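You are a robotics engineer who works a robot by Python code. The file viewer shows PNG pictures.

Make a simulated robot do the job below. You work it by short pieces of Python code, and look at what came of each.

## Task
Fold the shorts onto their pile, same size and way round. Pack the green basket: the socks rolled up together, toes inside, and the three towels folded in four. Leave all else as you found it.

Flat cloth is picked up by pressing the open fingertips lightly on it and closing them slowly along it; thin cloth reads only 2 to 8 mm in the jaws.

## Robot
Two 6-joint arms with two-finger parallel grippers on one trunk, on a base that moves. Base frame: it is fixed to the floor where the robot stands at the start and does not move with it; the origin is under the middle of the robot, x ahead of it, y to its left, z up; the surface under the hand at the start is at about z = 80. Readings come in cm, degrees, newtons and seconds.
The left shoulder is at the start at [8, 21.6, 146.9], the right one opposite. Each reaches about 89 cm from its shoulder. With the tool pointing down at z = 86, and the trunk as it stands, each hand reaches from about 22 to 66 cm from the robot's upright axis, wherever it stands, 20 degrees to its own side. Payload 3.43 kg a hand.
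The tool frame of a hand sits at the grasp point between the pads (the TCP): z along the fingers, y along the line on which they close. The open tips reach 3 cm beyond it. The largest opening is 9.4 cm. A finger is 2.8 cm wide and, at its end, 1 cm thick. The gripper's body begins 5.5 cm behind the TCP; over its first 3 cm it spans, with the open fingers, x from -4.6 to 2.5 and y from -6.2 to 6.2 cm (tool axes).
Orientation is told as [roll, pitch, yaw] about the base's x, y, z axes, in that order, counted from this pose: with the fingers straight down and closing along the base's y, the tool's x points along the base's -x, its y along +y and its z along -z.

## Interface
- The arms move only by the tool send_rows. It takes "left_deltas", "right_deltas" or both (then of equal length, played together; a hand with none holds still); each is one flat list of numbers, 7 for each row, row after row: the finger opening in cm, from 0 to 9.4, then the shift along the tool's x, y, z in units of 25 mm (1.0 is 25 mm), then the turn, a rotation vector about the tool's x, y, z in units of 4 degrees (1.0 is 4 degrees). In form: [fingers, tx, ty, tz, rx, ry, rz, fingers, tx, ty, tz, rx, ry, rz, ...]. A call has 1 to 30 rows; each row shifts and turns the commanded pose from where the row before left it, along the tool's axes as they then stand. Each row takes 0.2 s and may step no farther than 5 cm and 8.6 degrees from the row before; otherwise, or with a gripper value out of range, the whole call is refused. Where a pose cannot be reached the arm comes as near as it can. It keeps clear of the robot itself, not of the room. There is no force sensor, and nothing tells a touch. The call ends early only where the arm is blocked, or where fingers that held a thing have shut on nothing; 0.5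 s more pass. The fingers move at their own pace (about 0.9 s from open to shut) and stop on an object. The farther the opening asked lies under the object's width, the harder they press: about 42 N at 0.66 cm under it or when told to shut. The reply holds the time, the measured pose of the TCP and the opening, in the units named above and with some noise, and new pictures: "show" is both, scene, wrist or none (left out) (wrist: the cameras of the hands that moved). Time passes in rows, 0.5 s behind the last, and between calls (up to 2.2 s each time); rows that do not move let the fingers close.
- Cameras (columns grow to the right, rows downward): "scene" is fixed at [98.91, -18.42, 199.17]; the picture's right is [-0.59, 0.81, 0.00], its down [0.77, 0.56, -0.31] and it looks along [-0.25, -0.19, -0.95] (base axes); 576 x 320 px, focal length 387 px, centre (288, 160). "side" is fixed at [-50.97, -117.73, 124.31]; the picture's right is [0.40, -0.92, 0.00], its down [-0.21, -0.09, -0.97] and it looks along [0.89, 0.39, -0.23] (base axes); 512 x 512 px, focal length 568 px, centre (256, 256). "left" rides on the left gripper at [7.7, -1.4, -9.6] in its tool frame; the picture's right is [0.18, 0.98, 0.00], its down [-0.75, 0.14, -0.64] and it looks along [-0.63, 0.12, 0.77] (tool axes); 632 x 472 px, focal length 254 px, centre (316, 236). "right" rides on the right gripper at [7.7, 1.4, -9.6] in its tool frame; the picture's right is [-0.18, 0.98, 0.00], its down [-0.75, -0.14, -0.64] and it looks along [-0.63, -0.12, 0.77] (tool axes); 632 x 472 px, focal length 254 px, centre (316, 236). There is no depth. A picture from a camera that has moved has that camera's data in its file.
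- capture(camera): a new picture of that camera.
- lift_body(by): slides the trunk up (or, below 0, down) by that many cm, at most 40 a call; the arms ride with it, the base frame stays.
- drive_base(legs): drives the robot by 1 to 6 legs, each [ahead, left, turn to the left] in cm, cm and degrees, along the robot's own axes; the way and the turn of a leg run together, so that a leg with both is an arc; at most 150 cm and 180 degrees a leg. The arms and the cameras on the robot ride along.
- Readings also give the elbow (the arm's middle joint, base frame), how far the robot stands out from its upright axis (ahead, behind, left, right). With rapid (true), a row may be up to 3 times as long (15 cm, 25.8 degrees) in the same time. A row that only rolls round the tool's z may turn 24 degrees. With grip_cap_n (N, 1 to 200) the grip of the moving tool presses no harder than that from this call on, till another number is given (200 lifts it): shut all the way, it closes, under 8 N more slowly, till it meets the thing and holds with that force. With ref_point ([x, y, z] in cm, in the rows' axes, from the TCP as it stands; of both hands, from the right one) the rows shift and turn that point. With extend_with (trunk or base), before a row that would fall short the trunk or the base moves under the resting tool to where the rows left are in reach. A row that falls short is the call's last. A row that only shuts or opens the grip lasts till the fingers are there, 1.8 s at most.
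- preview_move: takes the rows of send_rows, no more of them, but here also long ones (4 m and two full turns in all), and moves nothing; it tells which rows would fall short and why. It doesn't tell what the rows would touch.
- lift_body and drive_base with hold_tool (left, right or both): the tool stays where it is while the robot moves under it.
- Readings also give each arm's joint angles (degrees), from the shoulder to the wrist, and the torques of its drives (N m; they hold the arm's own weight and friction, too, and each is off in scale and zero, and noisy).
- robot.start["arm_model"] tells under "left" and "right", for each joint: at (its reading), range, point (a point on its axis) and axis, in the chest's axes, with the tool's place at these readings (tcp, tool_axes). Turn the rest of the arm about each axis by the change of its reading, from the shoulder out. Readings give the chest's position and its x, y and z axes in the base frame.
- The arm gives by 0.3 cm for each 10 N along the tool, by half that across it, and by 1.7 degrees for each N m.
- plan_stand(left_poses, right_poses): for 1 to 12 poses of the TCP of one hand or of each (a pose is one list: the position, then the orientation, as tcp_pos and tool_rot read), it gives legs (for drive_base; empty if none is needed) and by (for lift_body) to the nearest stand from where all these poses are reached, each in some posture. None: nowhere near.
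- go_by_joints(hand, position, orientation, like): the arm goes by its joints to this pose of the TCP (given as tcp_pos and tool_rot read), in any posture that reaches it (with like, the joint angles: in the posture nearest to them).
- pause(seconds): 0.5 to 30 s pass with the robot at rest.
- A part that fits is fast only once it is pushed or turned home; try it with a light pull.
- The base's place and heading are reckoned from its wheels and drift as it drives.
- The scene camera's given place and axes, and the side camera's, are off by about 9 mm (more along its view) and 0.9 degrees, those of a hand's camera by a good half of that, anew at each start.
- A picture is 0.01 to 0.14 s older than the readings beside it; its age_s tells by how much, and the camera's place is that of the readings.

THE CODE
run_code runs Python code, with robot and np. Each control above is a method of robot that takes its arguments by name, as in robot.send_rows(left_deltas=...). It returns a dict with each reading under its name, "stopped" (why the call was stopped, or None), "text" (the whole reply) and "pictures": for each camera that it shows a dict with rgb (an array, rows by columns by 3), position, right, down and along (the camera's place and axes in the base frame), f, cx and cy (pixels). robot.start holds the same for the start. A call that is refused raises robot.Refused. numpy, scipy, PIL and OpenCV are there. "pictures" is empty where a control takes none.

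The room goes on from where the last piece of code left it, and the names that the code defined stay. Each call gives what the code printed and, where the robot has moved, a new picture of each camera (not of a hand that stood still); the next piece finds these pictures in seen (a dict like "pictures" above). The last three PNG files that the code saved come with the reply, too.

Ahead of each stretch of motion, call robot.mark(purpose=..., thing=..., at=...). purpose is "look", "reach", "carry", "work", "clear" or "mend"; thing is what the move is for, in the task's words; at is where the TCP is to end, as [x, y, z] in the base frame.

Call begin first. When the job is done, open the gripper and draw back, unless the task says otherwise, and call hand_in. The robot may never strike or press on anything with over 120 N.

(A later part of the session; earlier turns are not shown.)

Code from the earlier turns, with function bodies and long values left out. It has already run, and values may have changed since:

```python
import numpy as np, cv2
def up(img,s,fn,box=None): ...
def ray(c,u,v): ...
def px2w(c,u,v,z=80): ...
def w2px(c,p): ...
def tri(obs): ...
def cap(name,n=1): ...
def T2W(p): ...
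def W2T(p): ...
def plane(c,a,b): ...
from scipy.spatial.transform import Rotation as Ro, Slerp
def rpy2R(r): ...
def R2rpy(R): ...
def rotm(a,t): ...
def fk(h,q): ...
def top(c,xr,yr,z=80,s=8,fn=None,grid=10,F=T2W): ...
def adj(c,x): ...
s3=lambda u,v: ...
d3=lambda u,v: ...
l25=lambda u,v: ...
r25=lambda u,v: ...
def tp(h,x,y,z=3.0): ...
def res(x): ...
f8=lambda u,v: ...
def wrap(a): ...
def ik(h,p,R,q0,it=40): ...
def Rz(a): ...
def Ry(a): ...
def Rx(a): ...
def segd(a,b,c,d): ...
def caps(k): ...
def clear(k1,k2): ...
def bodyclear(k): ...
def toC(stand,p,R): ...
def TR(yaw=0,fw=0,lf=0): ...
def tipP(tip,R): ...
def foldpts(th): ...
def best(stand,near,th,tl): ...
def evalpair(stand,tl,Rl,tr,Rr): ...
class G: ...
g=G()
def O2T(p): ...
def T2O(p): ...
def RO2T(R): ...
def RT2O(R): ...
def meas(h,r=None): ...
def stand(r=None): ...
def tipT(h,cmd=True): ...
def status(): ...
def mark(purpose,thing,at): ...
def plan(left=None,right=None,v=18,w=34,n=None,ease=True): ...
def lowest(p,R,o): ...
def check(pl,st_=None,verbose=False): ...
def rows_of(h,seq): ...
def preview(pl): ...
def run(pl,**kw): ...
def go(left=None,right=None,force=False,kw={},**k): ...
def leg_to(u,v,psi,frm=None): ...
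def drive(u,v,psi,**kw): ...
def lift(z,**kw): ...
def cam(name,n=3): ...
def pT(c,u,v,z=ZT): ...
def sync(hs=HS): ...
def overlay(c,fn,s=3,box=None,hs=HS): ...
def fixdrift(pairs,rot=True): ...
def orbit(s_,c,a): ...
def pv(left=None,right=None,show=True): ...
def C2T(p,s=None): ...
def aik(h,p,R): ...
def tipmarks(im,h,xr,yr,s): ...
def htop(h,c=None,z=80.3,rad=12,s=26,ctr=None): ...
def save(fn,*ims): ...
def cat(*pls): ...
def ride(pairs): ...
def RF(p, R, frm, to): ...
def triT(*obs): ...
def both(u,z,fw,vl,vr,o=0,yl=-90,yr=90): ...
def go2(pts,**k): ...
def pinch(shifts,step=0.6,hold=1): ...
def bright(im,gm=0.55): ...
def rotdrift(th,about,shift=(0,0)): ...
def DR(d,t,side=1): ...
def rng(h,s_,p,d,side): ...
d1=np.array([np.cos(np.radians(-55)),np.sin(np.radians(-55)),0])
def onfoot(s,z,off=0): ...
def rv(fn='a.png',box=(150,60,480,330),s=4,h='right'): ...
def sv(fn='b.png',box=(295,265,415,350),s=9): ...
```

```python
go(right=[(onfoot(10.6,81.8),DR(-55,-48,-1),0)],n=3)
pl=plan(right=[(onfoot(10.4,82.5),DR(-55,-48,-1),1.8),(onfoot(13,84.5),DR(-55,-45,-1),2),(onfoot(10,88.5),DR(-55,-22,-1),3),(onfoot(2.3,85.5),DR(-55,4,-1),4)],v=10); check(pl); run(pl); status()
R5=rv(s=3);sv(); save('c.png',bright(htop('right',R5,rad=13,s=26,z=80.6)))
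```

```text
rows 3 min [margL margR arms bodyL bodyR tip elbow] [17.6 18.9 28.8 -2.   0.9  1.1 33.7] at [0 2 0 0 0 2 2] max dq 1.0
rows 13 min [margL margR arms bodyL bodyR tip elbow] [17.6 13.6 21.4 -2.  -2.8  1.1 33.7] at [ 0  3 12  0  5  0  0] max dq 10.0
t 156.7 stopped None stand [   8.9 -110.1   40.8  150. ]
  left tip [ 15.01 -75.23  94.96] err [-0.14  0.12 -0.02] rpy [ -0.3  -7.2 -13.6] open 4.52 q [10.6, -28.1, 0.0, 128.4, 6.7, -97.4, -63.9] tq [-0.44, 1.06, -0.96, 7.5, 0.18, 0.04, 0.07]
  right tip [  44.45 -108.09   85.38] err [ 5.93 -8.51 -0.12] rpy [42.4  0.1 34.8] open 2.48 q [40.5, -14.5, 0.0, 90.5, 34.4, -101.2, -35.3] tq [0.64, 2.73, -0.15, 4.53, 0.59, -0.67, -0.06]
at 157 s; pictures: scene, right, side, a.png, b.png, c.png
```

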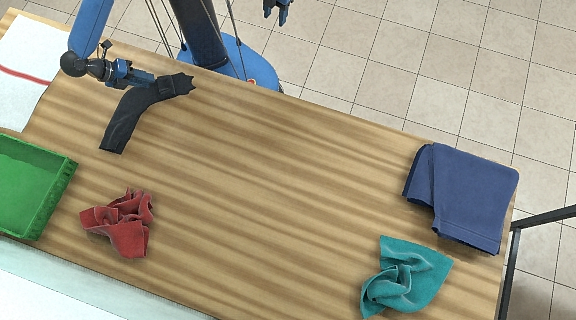

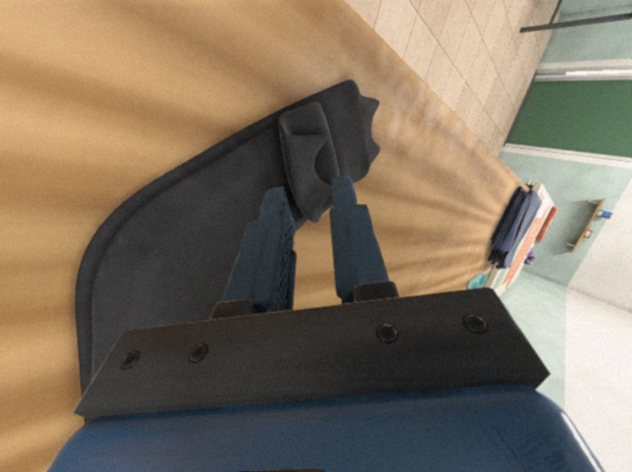

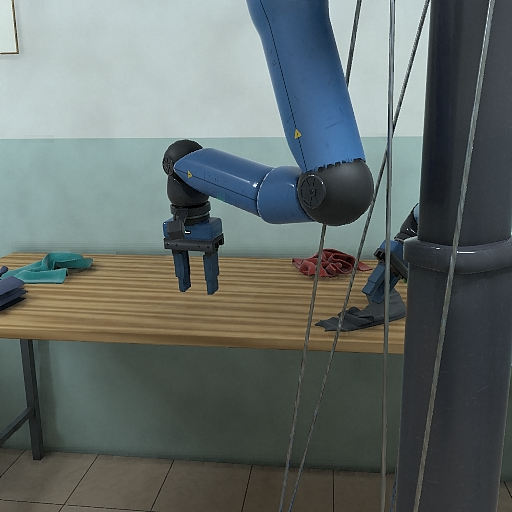

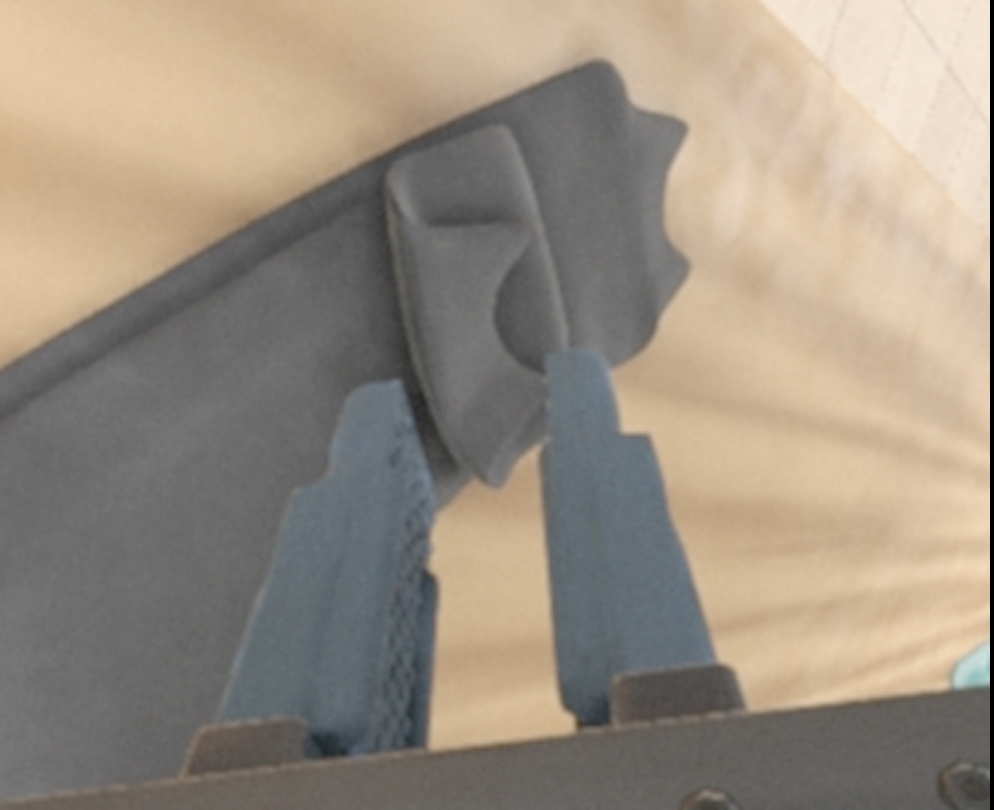

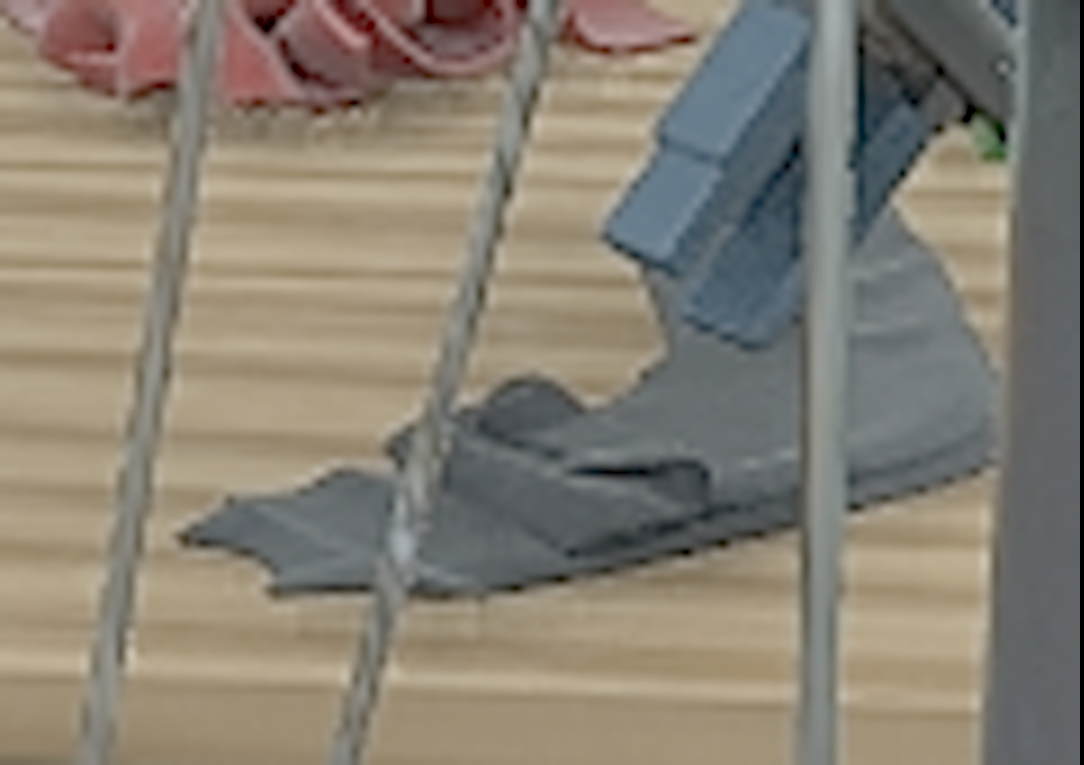

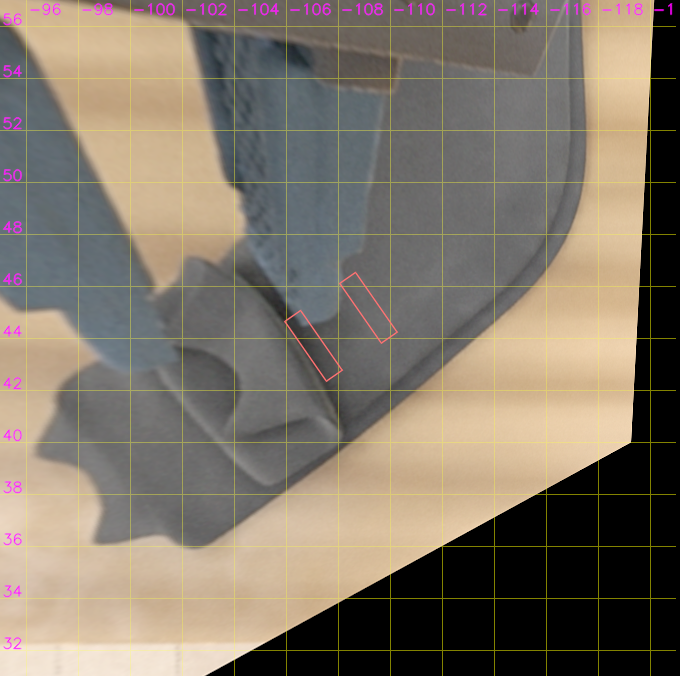

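```python
print(g.r['text'])
sync(['right']); g.grip['right']=2.5
def run(pl,**kw):
    N=len(next(iter(pl.values()))); nch=int(np.ceil(N/30)); cuts=np.linspace(0,N,nch+1).round().astype(int)
    for a,b in zip(cuts[:-1],cuts[1:]):
        args={};ps={}
        for h,s in pl.items():
            rows,ps[h]=rows_of(h,s[a:b]); args[h+'_deltas']=[float(x_) for r in rows for x_ in r]
        t=robot.preview_move(**args)['text']
        if 'every row' not in t: raise RuntimeError(t)
        g.r=robot.send_rows(**args,**kw)
        for h in pl: g.cmd[h]=ps[h][-1][:2]; g.grip[h]=ps[h][-1][2]
        far=max(np.linalg.norm(meas(h)[0]-g.cmd[h][0]) for h in pl)
        if g.r['stopped'] or far>1.5:
            print('STOPPED',g.r['text']); sync(list(pl)); raise RuntimeError('stopped')
    return True
for zz,ss in ((88.5,10),(86.5,9),(85.5,8)):
    pl=plan(right=[(onfoot(ss,zz),DR(-55,-22,-1),3),(onfoot(2.3,85),DR(-55,4,-1),4)],v=10); check(pl); preview(pl)
```

```text
t: 156.7
left_tcp_pos: [34.52, -69.42, 97.94]
left_tool_rot: [-0.3, -7.2, 1.7]
left_opening: 4.52
left_joint angles: [10.6, -28.1, 0.0, 128.4, 6.7, -97.4, -63.9]
left_joint torques: [-0.44, 1.06, -0.96, 7.5, 0.18, 0.04, 0.07]
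left_elbow: [19.3, -98.7, 116.3]
right_tcp_pos: [73.51, -94.66, 87.6]
right_tool_rot: [42.4, 0.1, 50.1]
right_opening: 2.48
right_joint angles: [40.5, -14.5, 0.0, 90.5, 34.4, -101.2, -35.3]
right_joint torques: [0.64, 2.73, -0.15, 4.53, 0.59, -0.67, -0.06]
right_elbow: [55.3, -111.5, 114.0]
right hand out of reach, approached as far as the arm can: row 5 (row 5: the arm would meet the robot's body; short by 1.8 cm and 6.0 degrees)
right joints allow a turn about the tool's z of: [200.0, -130.0]
trunk travel left (down, up): [-83.1, 0.9]
robot x, y, heading: [37.78, -104.49, 56.2]
stands out: [32.0, 41.0, 34.0, 44.0]
chest position: [38.18, -104.68, 149.97]
chest axes: [[0.5578, 0.83, 0.0002], [-0.83, 0.5578, -0.0005], [-0.0005, 0.0001, 1.0]]
rows 10 min [margL margR arms bodyL bodyR tip elbow] [17.6 14.6 21.6 -1.9 -2.8  4.5 34.1] at [0 0 9 0 2 0 0] max dq 10.0
right hand would fall short: row 1, 2, 3, 4, 5, 6, 7, 8, 9, 10 (row 1: the arm would meet the robot's body; short by 0.6 cm and 2.0 degrees; another posture of the arm reaches the last pose; with extend_with the robot looks for a place from which the rows are in reach)
rows 10 min [margL margR arms bodyL bodyR tip elbow] [17.6 15.1 21.6 -1.9 -2.5  4.1 34.1] at [0 0 9 0 2 0 0] max dq 11.0
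right hand would fall short: row 1, 2, 3, 4, 5, 6, 7, 8, 9, 10 (row 1: the arm would meet the robot's body; short by 0.4 cm and 2.0 degrees; another posture of the arm reaches the last pose; with extend_with the robot looks for a place from which the rows are in reach)
rows 9 min [margL margR arms bodyL bodyR tip elbow] [17.6 15.7 21.6 -1.9 -2.3  4.  34.1] at [0 0 8 0 2 0 0] max dq 12.0
right hand would fall short: row 1, 2, 3, 4, 5, 6, 7, 8, 9 (row 1: the arm would meet the robot's body; short by 0.6 cm and 2.0 degrees; another posture of the arm reaches the last pose; with extend_with the robot looks for a place from which the rows are in reach)
at 157 s; pictures: scene, side
```

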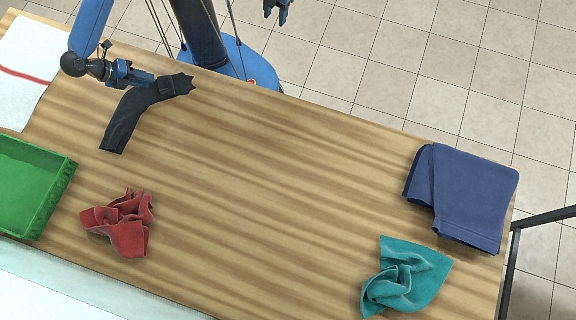

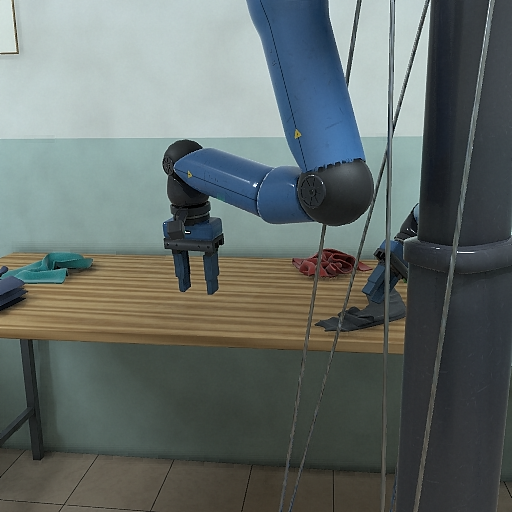

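```python
def tryplans(cands,**k):
    for c in cands:
        pl=plan(right=c,**k)
        t=robot.preview_move(**{h+'_deltas':[float(a) for r in rows_of(h,s)[0][:30] for a in r] for h,s in pl.items()})['text']
        print(t[:120])
        if 'every row' in t: return pl
mark('reach','socks',onfoot(3,86))
pl=tryplans([[(onfoot(12.7,85.0),DR(-55,-28,-1),3),(onfoot(9,85),DR(-55,-10,-1),3.5),(onfoot(3.2,84.5),DR(-55,3,-1),4)],
             [(onfoot(13,85.0,1.5),DR(-55,-30,-1),3),(onfoot(9,85,1.5),DR(-55,-10,-1),3.5),(onfoot(3.2,84.5),DR(-55,3,-1),4)],
             [(onfoot(13,85.0,2.5),Ro.from_rotvec(np.radians(6)*d1*-1).as_matrix()@DR(-55,-36,-1),3),(onfoot(9,85,2),DR(-55,-10,-1),3.5),(onfoot(3.2,84.5),DR(-55,3,-1),4)]],v=10)
check(pl); run(pl); status()
R5=rv(s=3); save('c.png',bright(htop('right',R5,rad=13,s=26,z=80.5)))
```

```text
right hand would fall short: row 2, 3, 4, 5, 6, 7, 8, 9, 10, 11 (row 2: the arm would meet the robot's body; short by 0.
every row is in reach
rows 11 min [margL margR arms bodyL bodyR tip elbow] [17.6 15.  22.7 -1.9 -1.4  3.7 34. ] at [ 0  0 10  0  3  1  0] max dq 10.0
t 159.4 stopped None stand [   9.  -110.1   40.8  150. ]
  left tip [ 15.06 -75.26  94.96] err [-0.09  0.09 -0.02] rpy [ -0.3  -7.2 -13.6] open 4.52 q [10.6, -28.1, 0.0, 128.4, 6.7, -97.4, -63.9] tq [-1.21, 1.65, -0.66, 7.22, 0.17, -0.05, 0.18]
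  right tip [  39.01 -100.38   84.5 ] err [-0.03 -0.06  0.  ] rpy [-3.  -0.1 35. ] open 3.87 q [-26.4, -17.9, 0.0, 103.1, -2.6, -86.7, 32.4] tq [0.16, 2.58, -0.28, 5.15, -0.11, -0.19, -0.02]
at 159 s; pictures: scene, right, side, a.png, c.png
```

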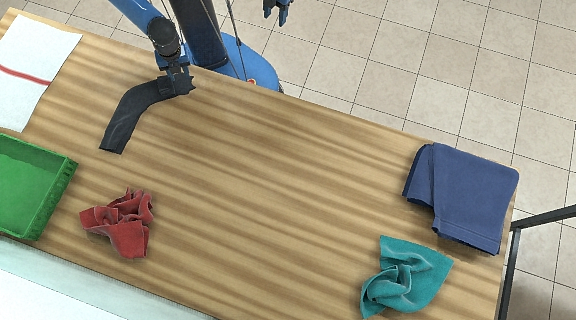

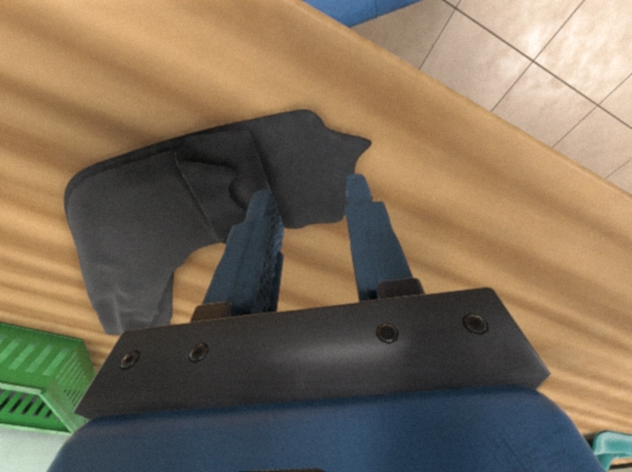

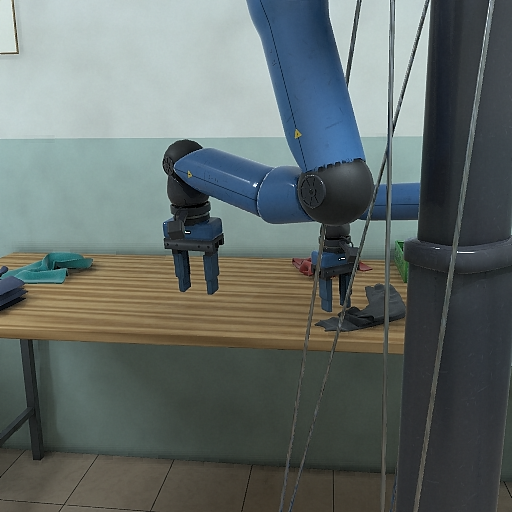

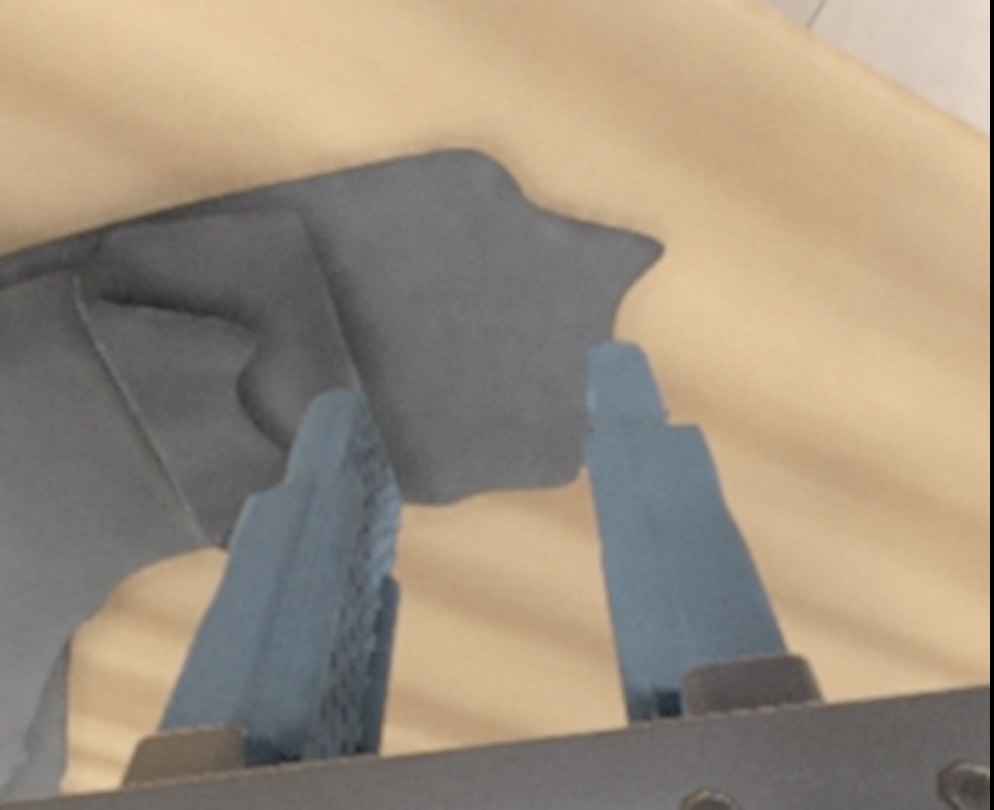

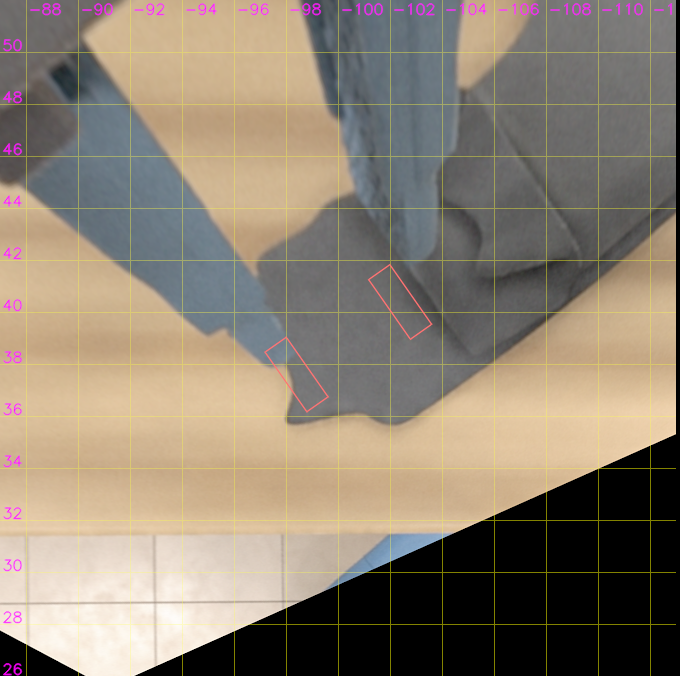

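```python
go(right=[(onfoot(2.55,79.97),DR(-55,1,-1),3.0)],n=6); status()
run(pinch({'right':d1*0.9},step=0.5)); status()
mark('work','socks',onfoot(12,86))
pl=tryplans([[(onfoot(3.8,82),DR(-55,0,-1),0),(onfoot(6.2,84.6),DR(-55,-10,-1),0)]],v=7); run(pl); status()
rv(s=3);sv();
```

```text
rows 6 min [margL margR arms bodyL bodyR tip elbow] [17.6 29.1 22.8 -2.   4.  -0.1 34.1] at [0 0 0 0 5 5 5] max dq 2.0
t 161.2 stopped None stand [   8.9 -110.1   40.8  150. ]
  left tip [ 15.02 -75.25  94.94] err [-0.13  0.1  -0.04] rpy [ -0.3  -7.2 -13.6] open 4.52 q [10.6, -28.1, 0.0, 128.3, 6.7, -97.4, -64.0] tq [-0.59, 1.09, -1.35, 7.48, 0.2, -0.05, 0.11]
  right tip [ 38.72 -99.76  80.22] err [0.05 0.03 0.25] rpy [-1.  -0.2 35.1] open 2.89 q [-25.9, -16.2, 0.0, 93.7, -0.9, -78.0, 31.8] tq [0.22, 1.12, -0.18, 3.58, 0.0, 0.34, -0.04]
t 162.8 stopped None stand [   8.9 -110.1   40.8  150. ]
  left tip [ 15.01 -75.25  94.96] err [-0.14  0.1  -0.02] rpy [ -0.3  -7.2 -13.6] open 4.52 q [10.6, -28.1, 0.0, 128.4, 6.7, -97.4, -63.9] tq [-0.69, 1.22, -0.96, 8.05, 0.16, 0.08, 0.12]
  right tip [  39.17 -100.37   80.23] err [-0.01  0.15  0.27] rpy [-0.9 -0.3 35.2] open 0.39 q [-24.2, -16.8, 0.0, 94.3, -0.9, -77.6, 30.0] tq [0.3, 0.03, -0.14, 2.69, -0.37, 0.04, 0.0]
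every row is in reach
t 164.6 stopped None stand [   9.  -110.1   40.8  150. ]
  left tip [ 15.06 -75.24  94.96] err [-0.09  0.11 -0.02] rpy [ -0.3  -7.2 -13.6] open 4.52 q [10.6, -28.1, 0.0, 128.4, 6.7, -97.5, -63.9] tq [-1.16, 1.43, -0.76, 7.97, 0.17, 0.0, 0.13]
  right tip [  40.78 -102.75   84.62] err [0.02 0.03 0.02] rpy [ 9.9 -0.3 35.1] open 0.39 q [-6.6, -22.8, 0.0, 106.1, 9.7, -81.1, 10.9] tq [-0.38, 1.03, -0.2, 5.35, 0.13, 0.13, 0.01]
at 165 s; pictures: scene, right, side, a.png, b.png
```

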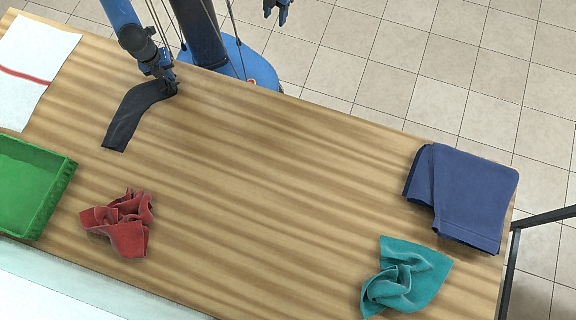

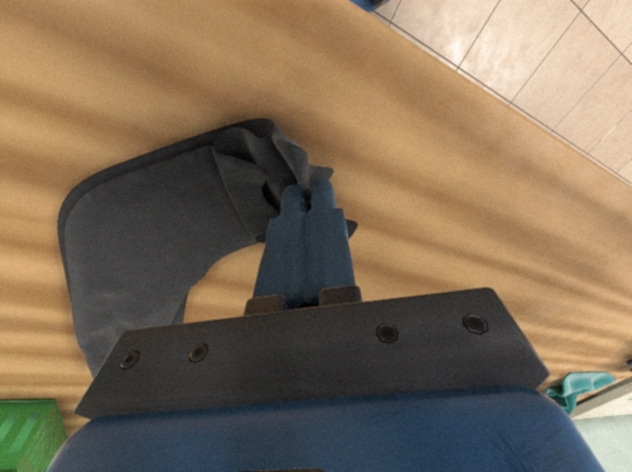

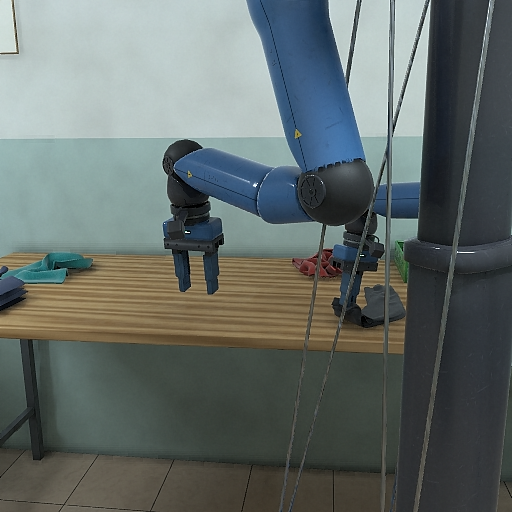

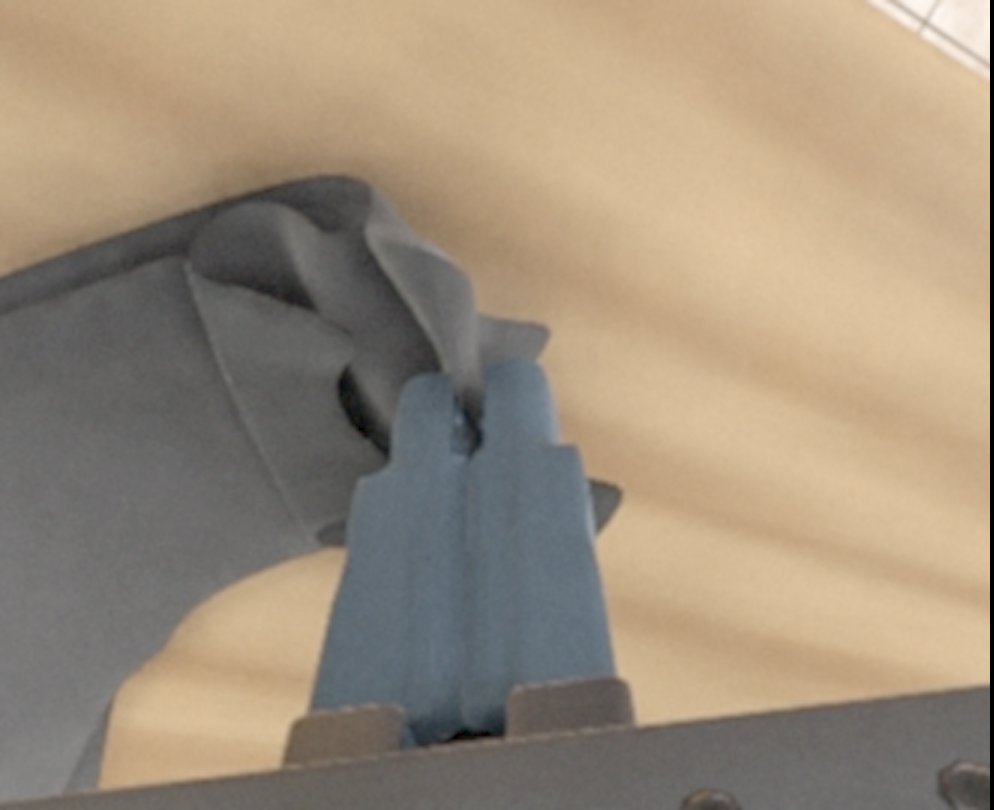

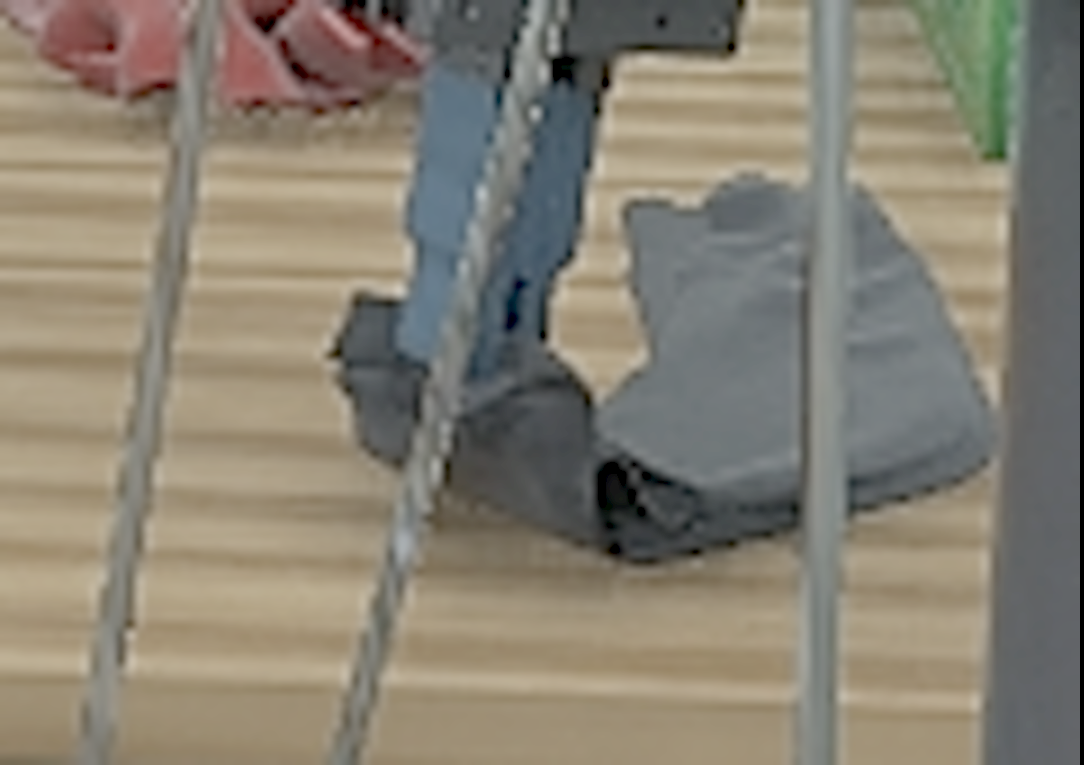

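```python
def DR2(d,t,lean=0,side=-1):
    """lean>0: the wrist moves to the left of d"""
    ax=np.array([np.cos(np.radians(d)),np.sin(np.radians(d)),0]); return Ro.from_rotvec(-np.radians(lean)*ax).as_matrix()@DR(d,t,side)
print(DR2(-55,0,10)[:,2])
pl=tryplans([[(onfoot(9,85),DR2(-55,-27,l*0.7),0),(onfoot(12.3,83.2),DR2(-55,-50,l),0)] for l in (0,5,9)],v=7); check(pl); run(pl); status()
rv(s=3);sv();
```

```text
[-0.14224426 -0.0996005  -0.98480775]
right hand would fall short: row 6, 7, 8, 9 (row 6: the arm would meet the robot's body; short by 1.2 cm and 6.0 degrees
every row is in reach
rows 9 min [margL margR arms bodyL bodyR tip elbow] [17.6 12.3 27.2 -2.  -1.4  2.3 33.6] at [0 8 4 0 3 8 8] max dq 9.0
t 166.9 stopped None stand [   9.  -110.1   40.8  150. ]
  left tip [ 15.06 -75.24  94.96] err [-0.09  0.11 -0.02] rpy [ -0.3  -7.2 -13.6] open 4.52 q [10.6, -28.1, 0.0, 128.4, 6.7, -97.4, -63.9] tq [-1.45, 1.65, -1.25, 7.71, 0.17, 0.01, 0.1]
  right tip [  44.37 -107.78   83.25] err [ 0.11 -0.01  0.05] rpy [49.7  4.7 35.2] open 0.39 q [41.9, -8.2, 0.0, 76.5, 36.7, -102.8, -37.2] tq [0.71, 3.57, -0.23, 4.2, 0.46, -1.02, -0.03]
at 167 s; pictures: scene, right, side, a.png, b.png
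```

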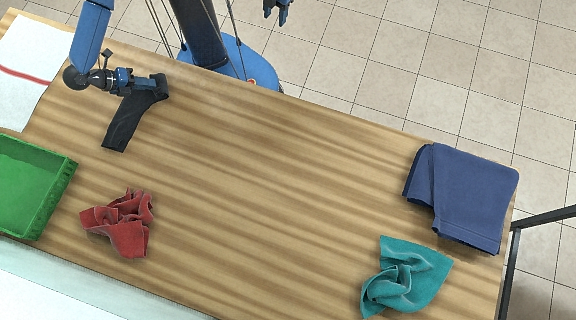

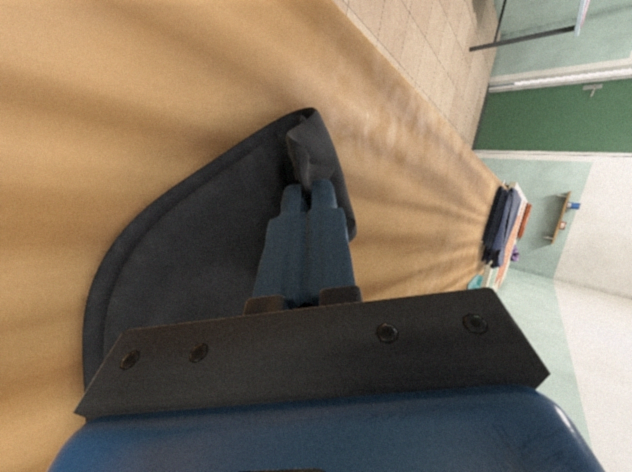

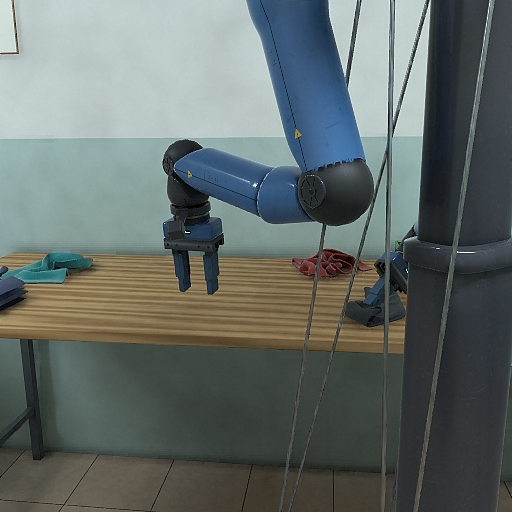

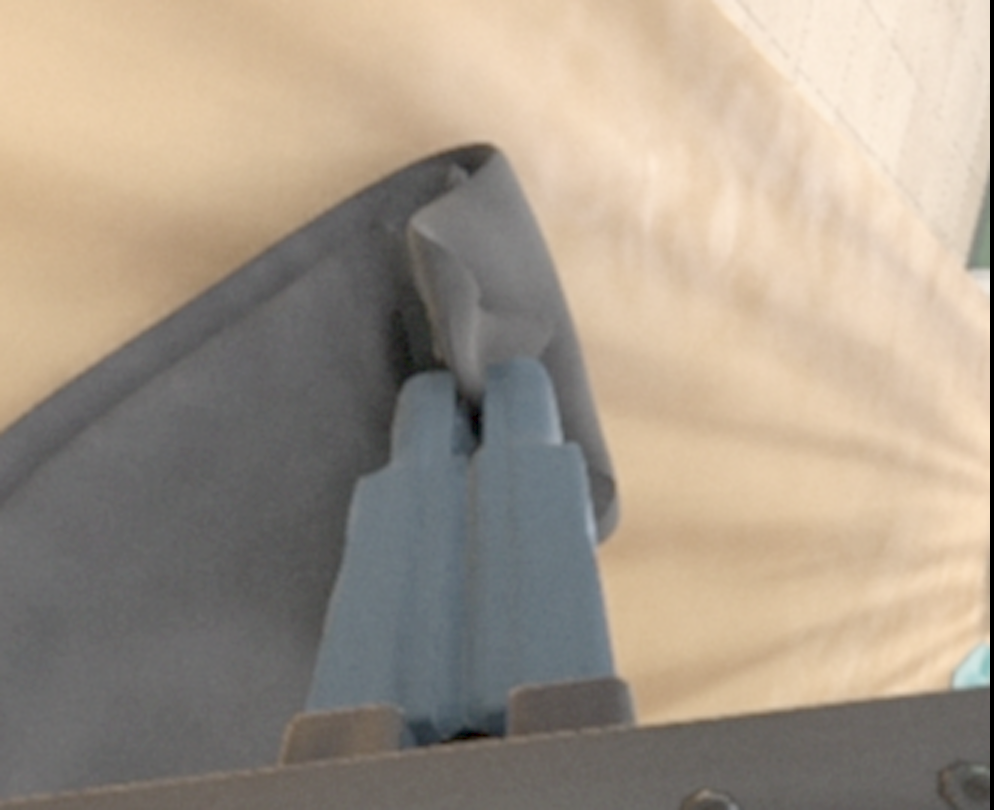

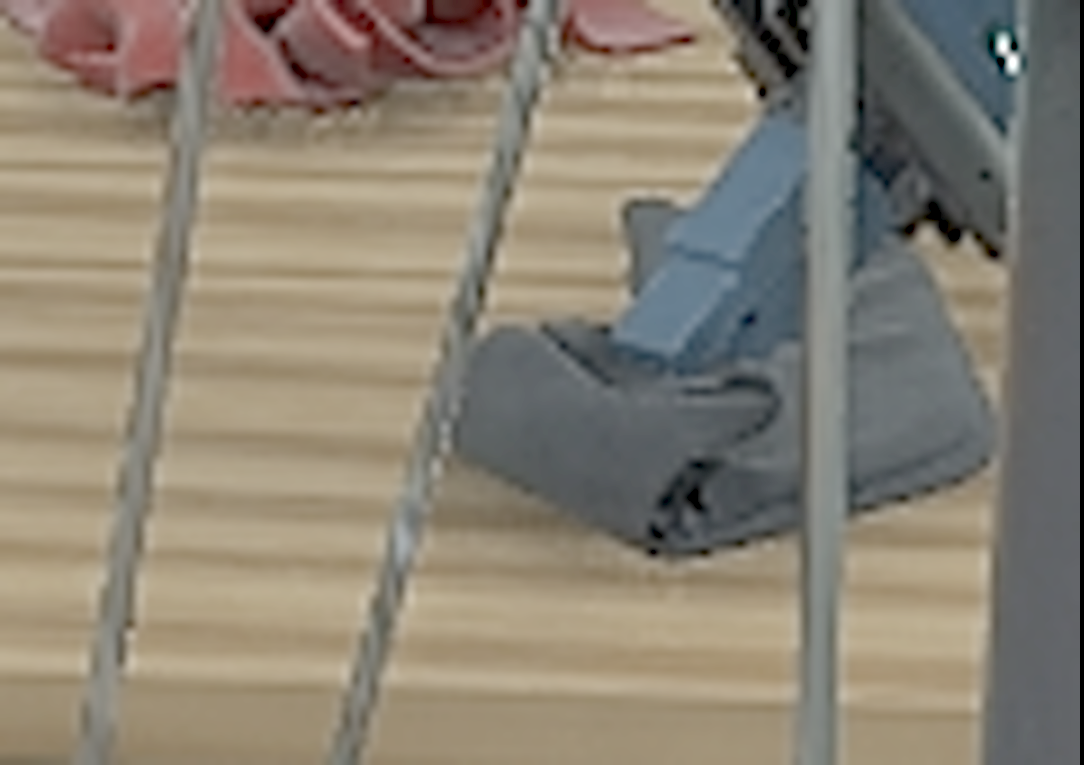

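```python
pl=tryplans([[(onfoot(13.8,82.2),DR2(-55,-50,6),0)]],n=3); run(pl)
pl=tryplans([[(onfoot(13.7,82.9),DR2(-55,-50,6),1.8),(onfoot(15.8,84.7),DR2(-55,-46,l),2),(onfoot(14,87),DR2(-55,-22,l),4),(onfoot(10.5,87),DR2(-55,0,l*0.5),6.5)] for l in (7,11,15)],v=10); check(pl); run(pl); status()
R5=rv(s=3);sv(); save('c.png',bright(htop('right',R5,rad=13,s=26,z=82)))
```

```text
every row is in reach
every row is in reach
rows 11 min [margL margR arms bodyL bodyR tip elbow] [17.6  7.6 27.3 -2.  -1.1  1.3 33.6] at [0 2 6 0 6 0 0] max dq 10.0
t 170.9 stopped None stand [   9.  -110.1   40.8  150. ]
  left tip [ 15.06 -75.25  94.96] err [-0.09  0.1  -0.02] rpy [ -0.3  -7.2 -13.6] open 4.52 q [10.6, -28.1, 0.0, 128.4, 6.7, -97.4, -63.9] tq [-1.26, 1.33, -0.55, 7.07, 0.19, 0.05, 0.08]
  right tip [  43.29 -106.32   87.07] err [ 0.07 -0.01  0.07] rpy [-0.1  3.5 35.4] open 6.58 q [-5.0, -21.2, 0.0, 110.1, 0.5, -92.3, 10.4] tq [0.79, 1.08, -0.13, 5.41, 0.08, -0.13, -0.07]
at 171 s; pictures: scene, right, side, a.png, b.png, c.png
```

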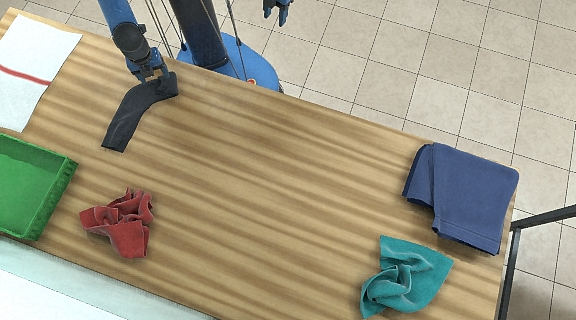

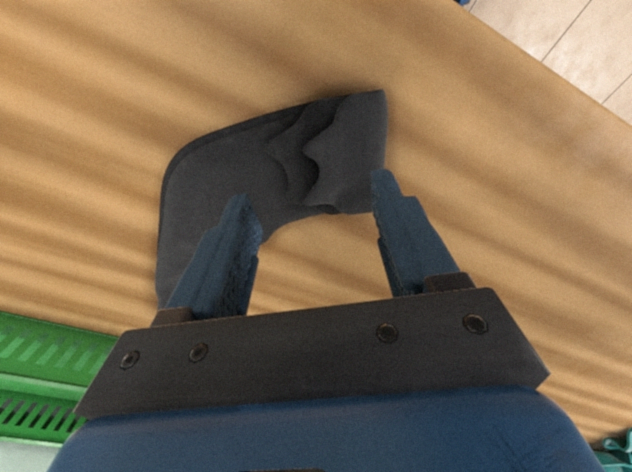

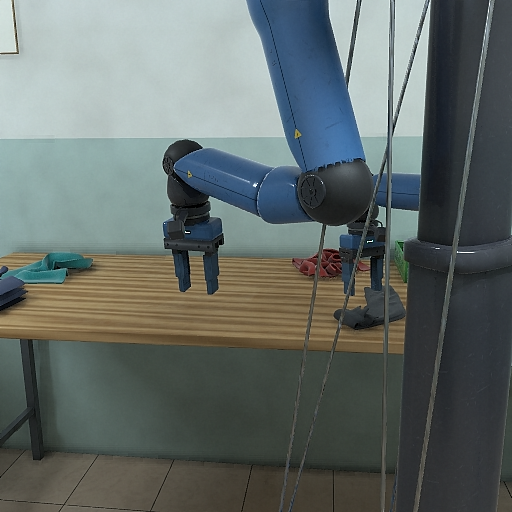

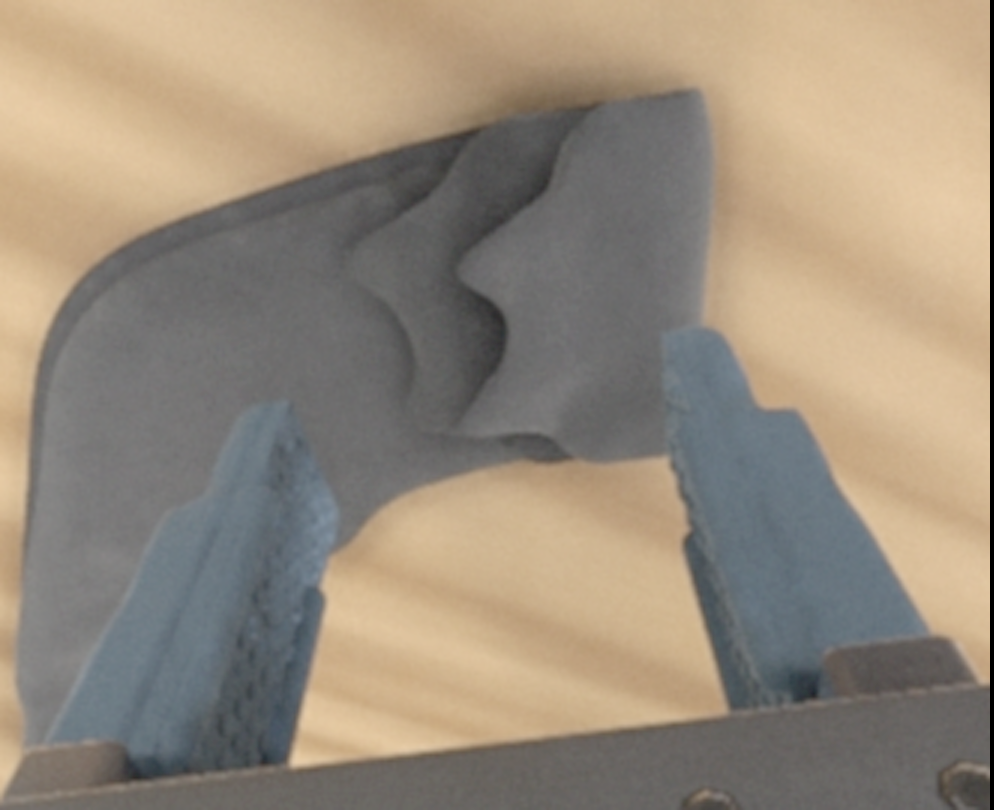

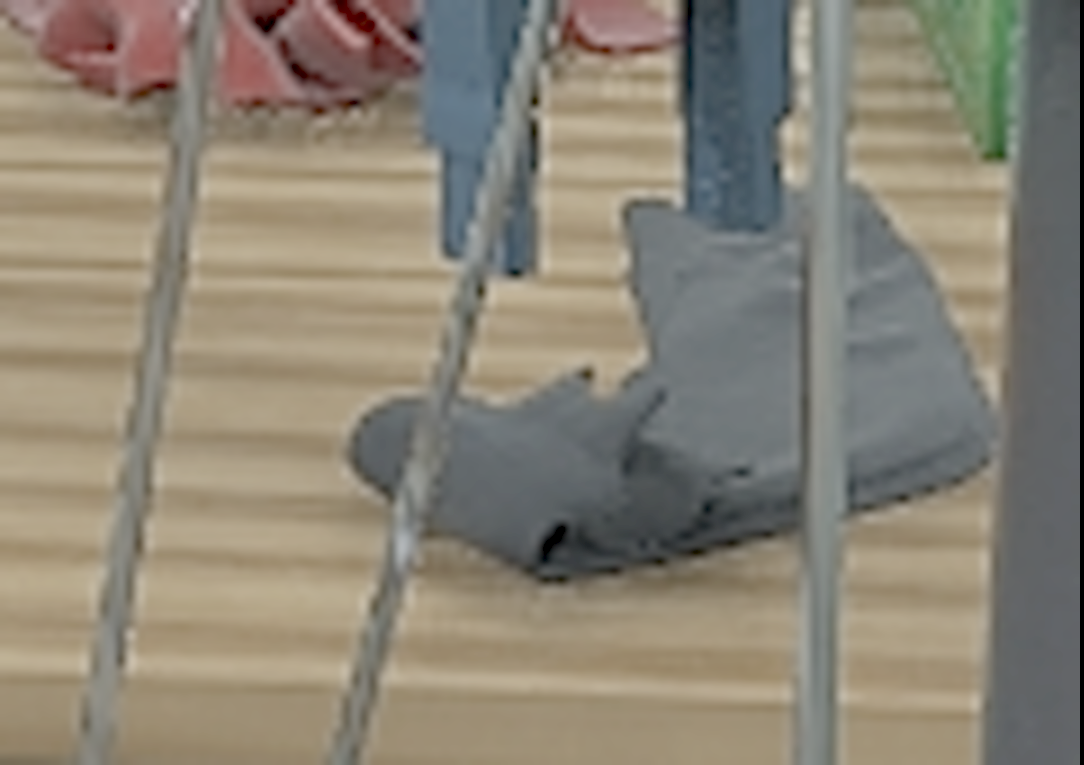

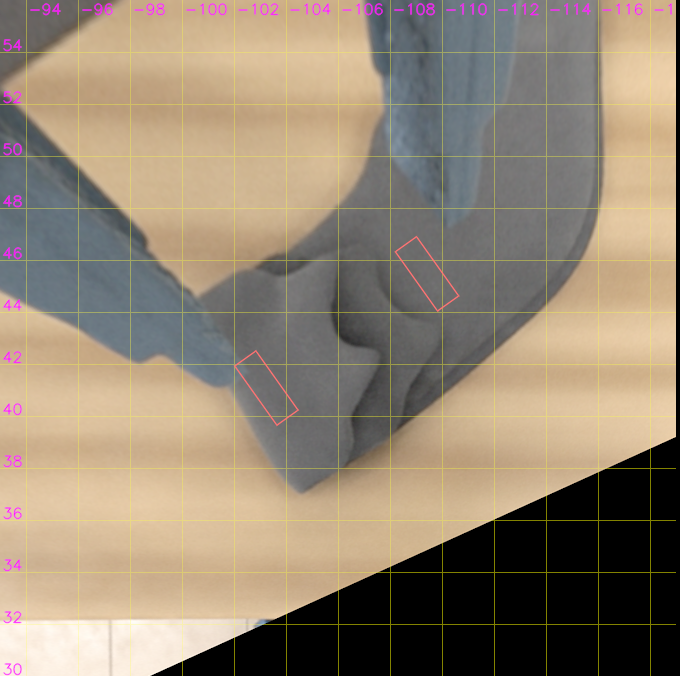

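```python
def dv(a): return np.array([np.cos(np.radians(a)),np.sin(np.radians(a)),0])
def Z(p,z): return np.array([p[0],p[1],z])
rear=np.array([40.6,-102.5,0]); c0=rear+dv(-61)*1.5
mark('work','socks',Z(c0,83.5))
pl=tryplans([[(Z(c0,84.5),DR2(-61,6,0),4.4),(Z(c0,80.55),DR2(-61,8,0),4.4)]],v=8); check(pl); run(pl); status()
rv('c.png',s=3)
run(pinch({'right':dv(-61)*1.4+[0,0,0.0]},step=0.5)); status()
rv(s=3);sv();
```

```text
every row is in reach
rows 8 min [margL margR arms bodyL bodyR tip elbow] [17.6 23.6 25.6 -2.   1.7  0.1 34.3] at [0 0 7 0 0 7 7] max dq 7.0
t 173.0 stopped None stand [   8.9 -110.1   40.8  150. ]
  left tip [ 15.05 -75.26  94.96] err [-0.1   0.09 -0.02] rpy [ -0.3  -7.2 -13.6] open 4.52 q [10.6, -28.1, 0.0, 128.4, 6.7, -97.4, -63.9] tq [-1.02, 1.29, -0.86, 7.45, 0.15, -0.03, 0.12]
  right tip [  41.43 -103.8    80.58] err [0.1  0.01 0.03] rpy [-8.1 -0.1 29.3] open 4.38 q [-21.4, -17.4, 0.0, 95.0, -6.9, -82.0, 34.1] tq [0.7, 2.09, -0.26, 4.78, -0.08, 0.02, -0.07]
t 175.4 stopped None stand [   8.9 -110.1   40.8  150. ]
  left tip [ 15.02 -75.23  94.95] err [-0.13  0.12 -0.03] rpy [ -0.3  -7.2 -13.6] open 4.52 q [10.6, -28.1, 0.0, 128.4, 6.7, -97.4, -63.9] tq [-0.8, 1.49, -1.28, 7.53, 0.14, -0.05, 0.13]
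  right tip [  42.05 -104.89   80.74] err [0.05 0.14 0.2 ] rpy [-8.4 -0.3 29.4] open 0.74 q [-19.0, -18.5, 0.0, 96.0, -7.4, -81.6, 31.8] tq [1.04, 0.29, -0.35, 4.17, -0.19, -0.27, -0.05]
at 175 s; pictures: scene, right, side, c.png, a.png, b.png
```

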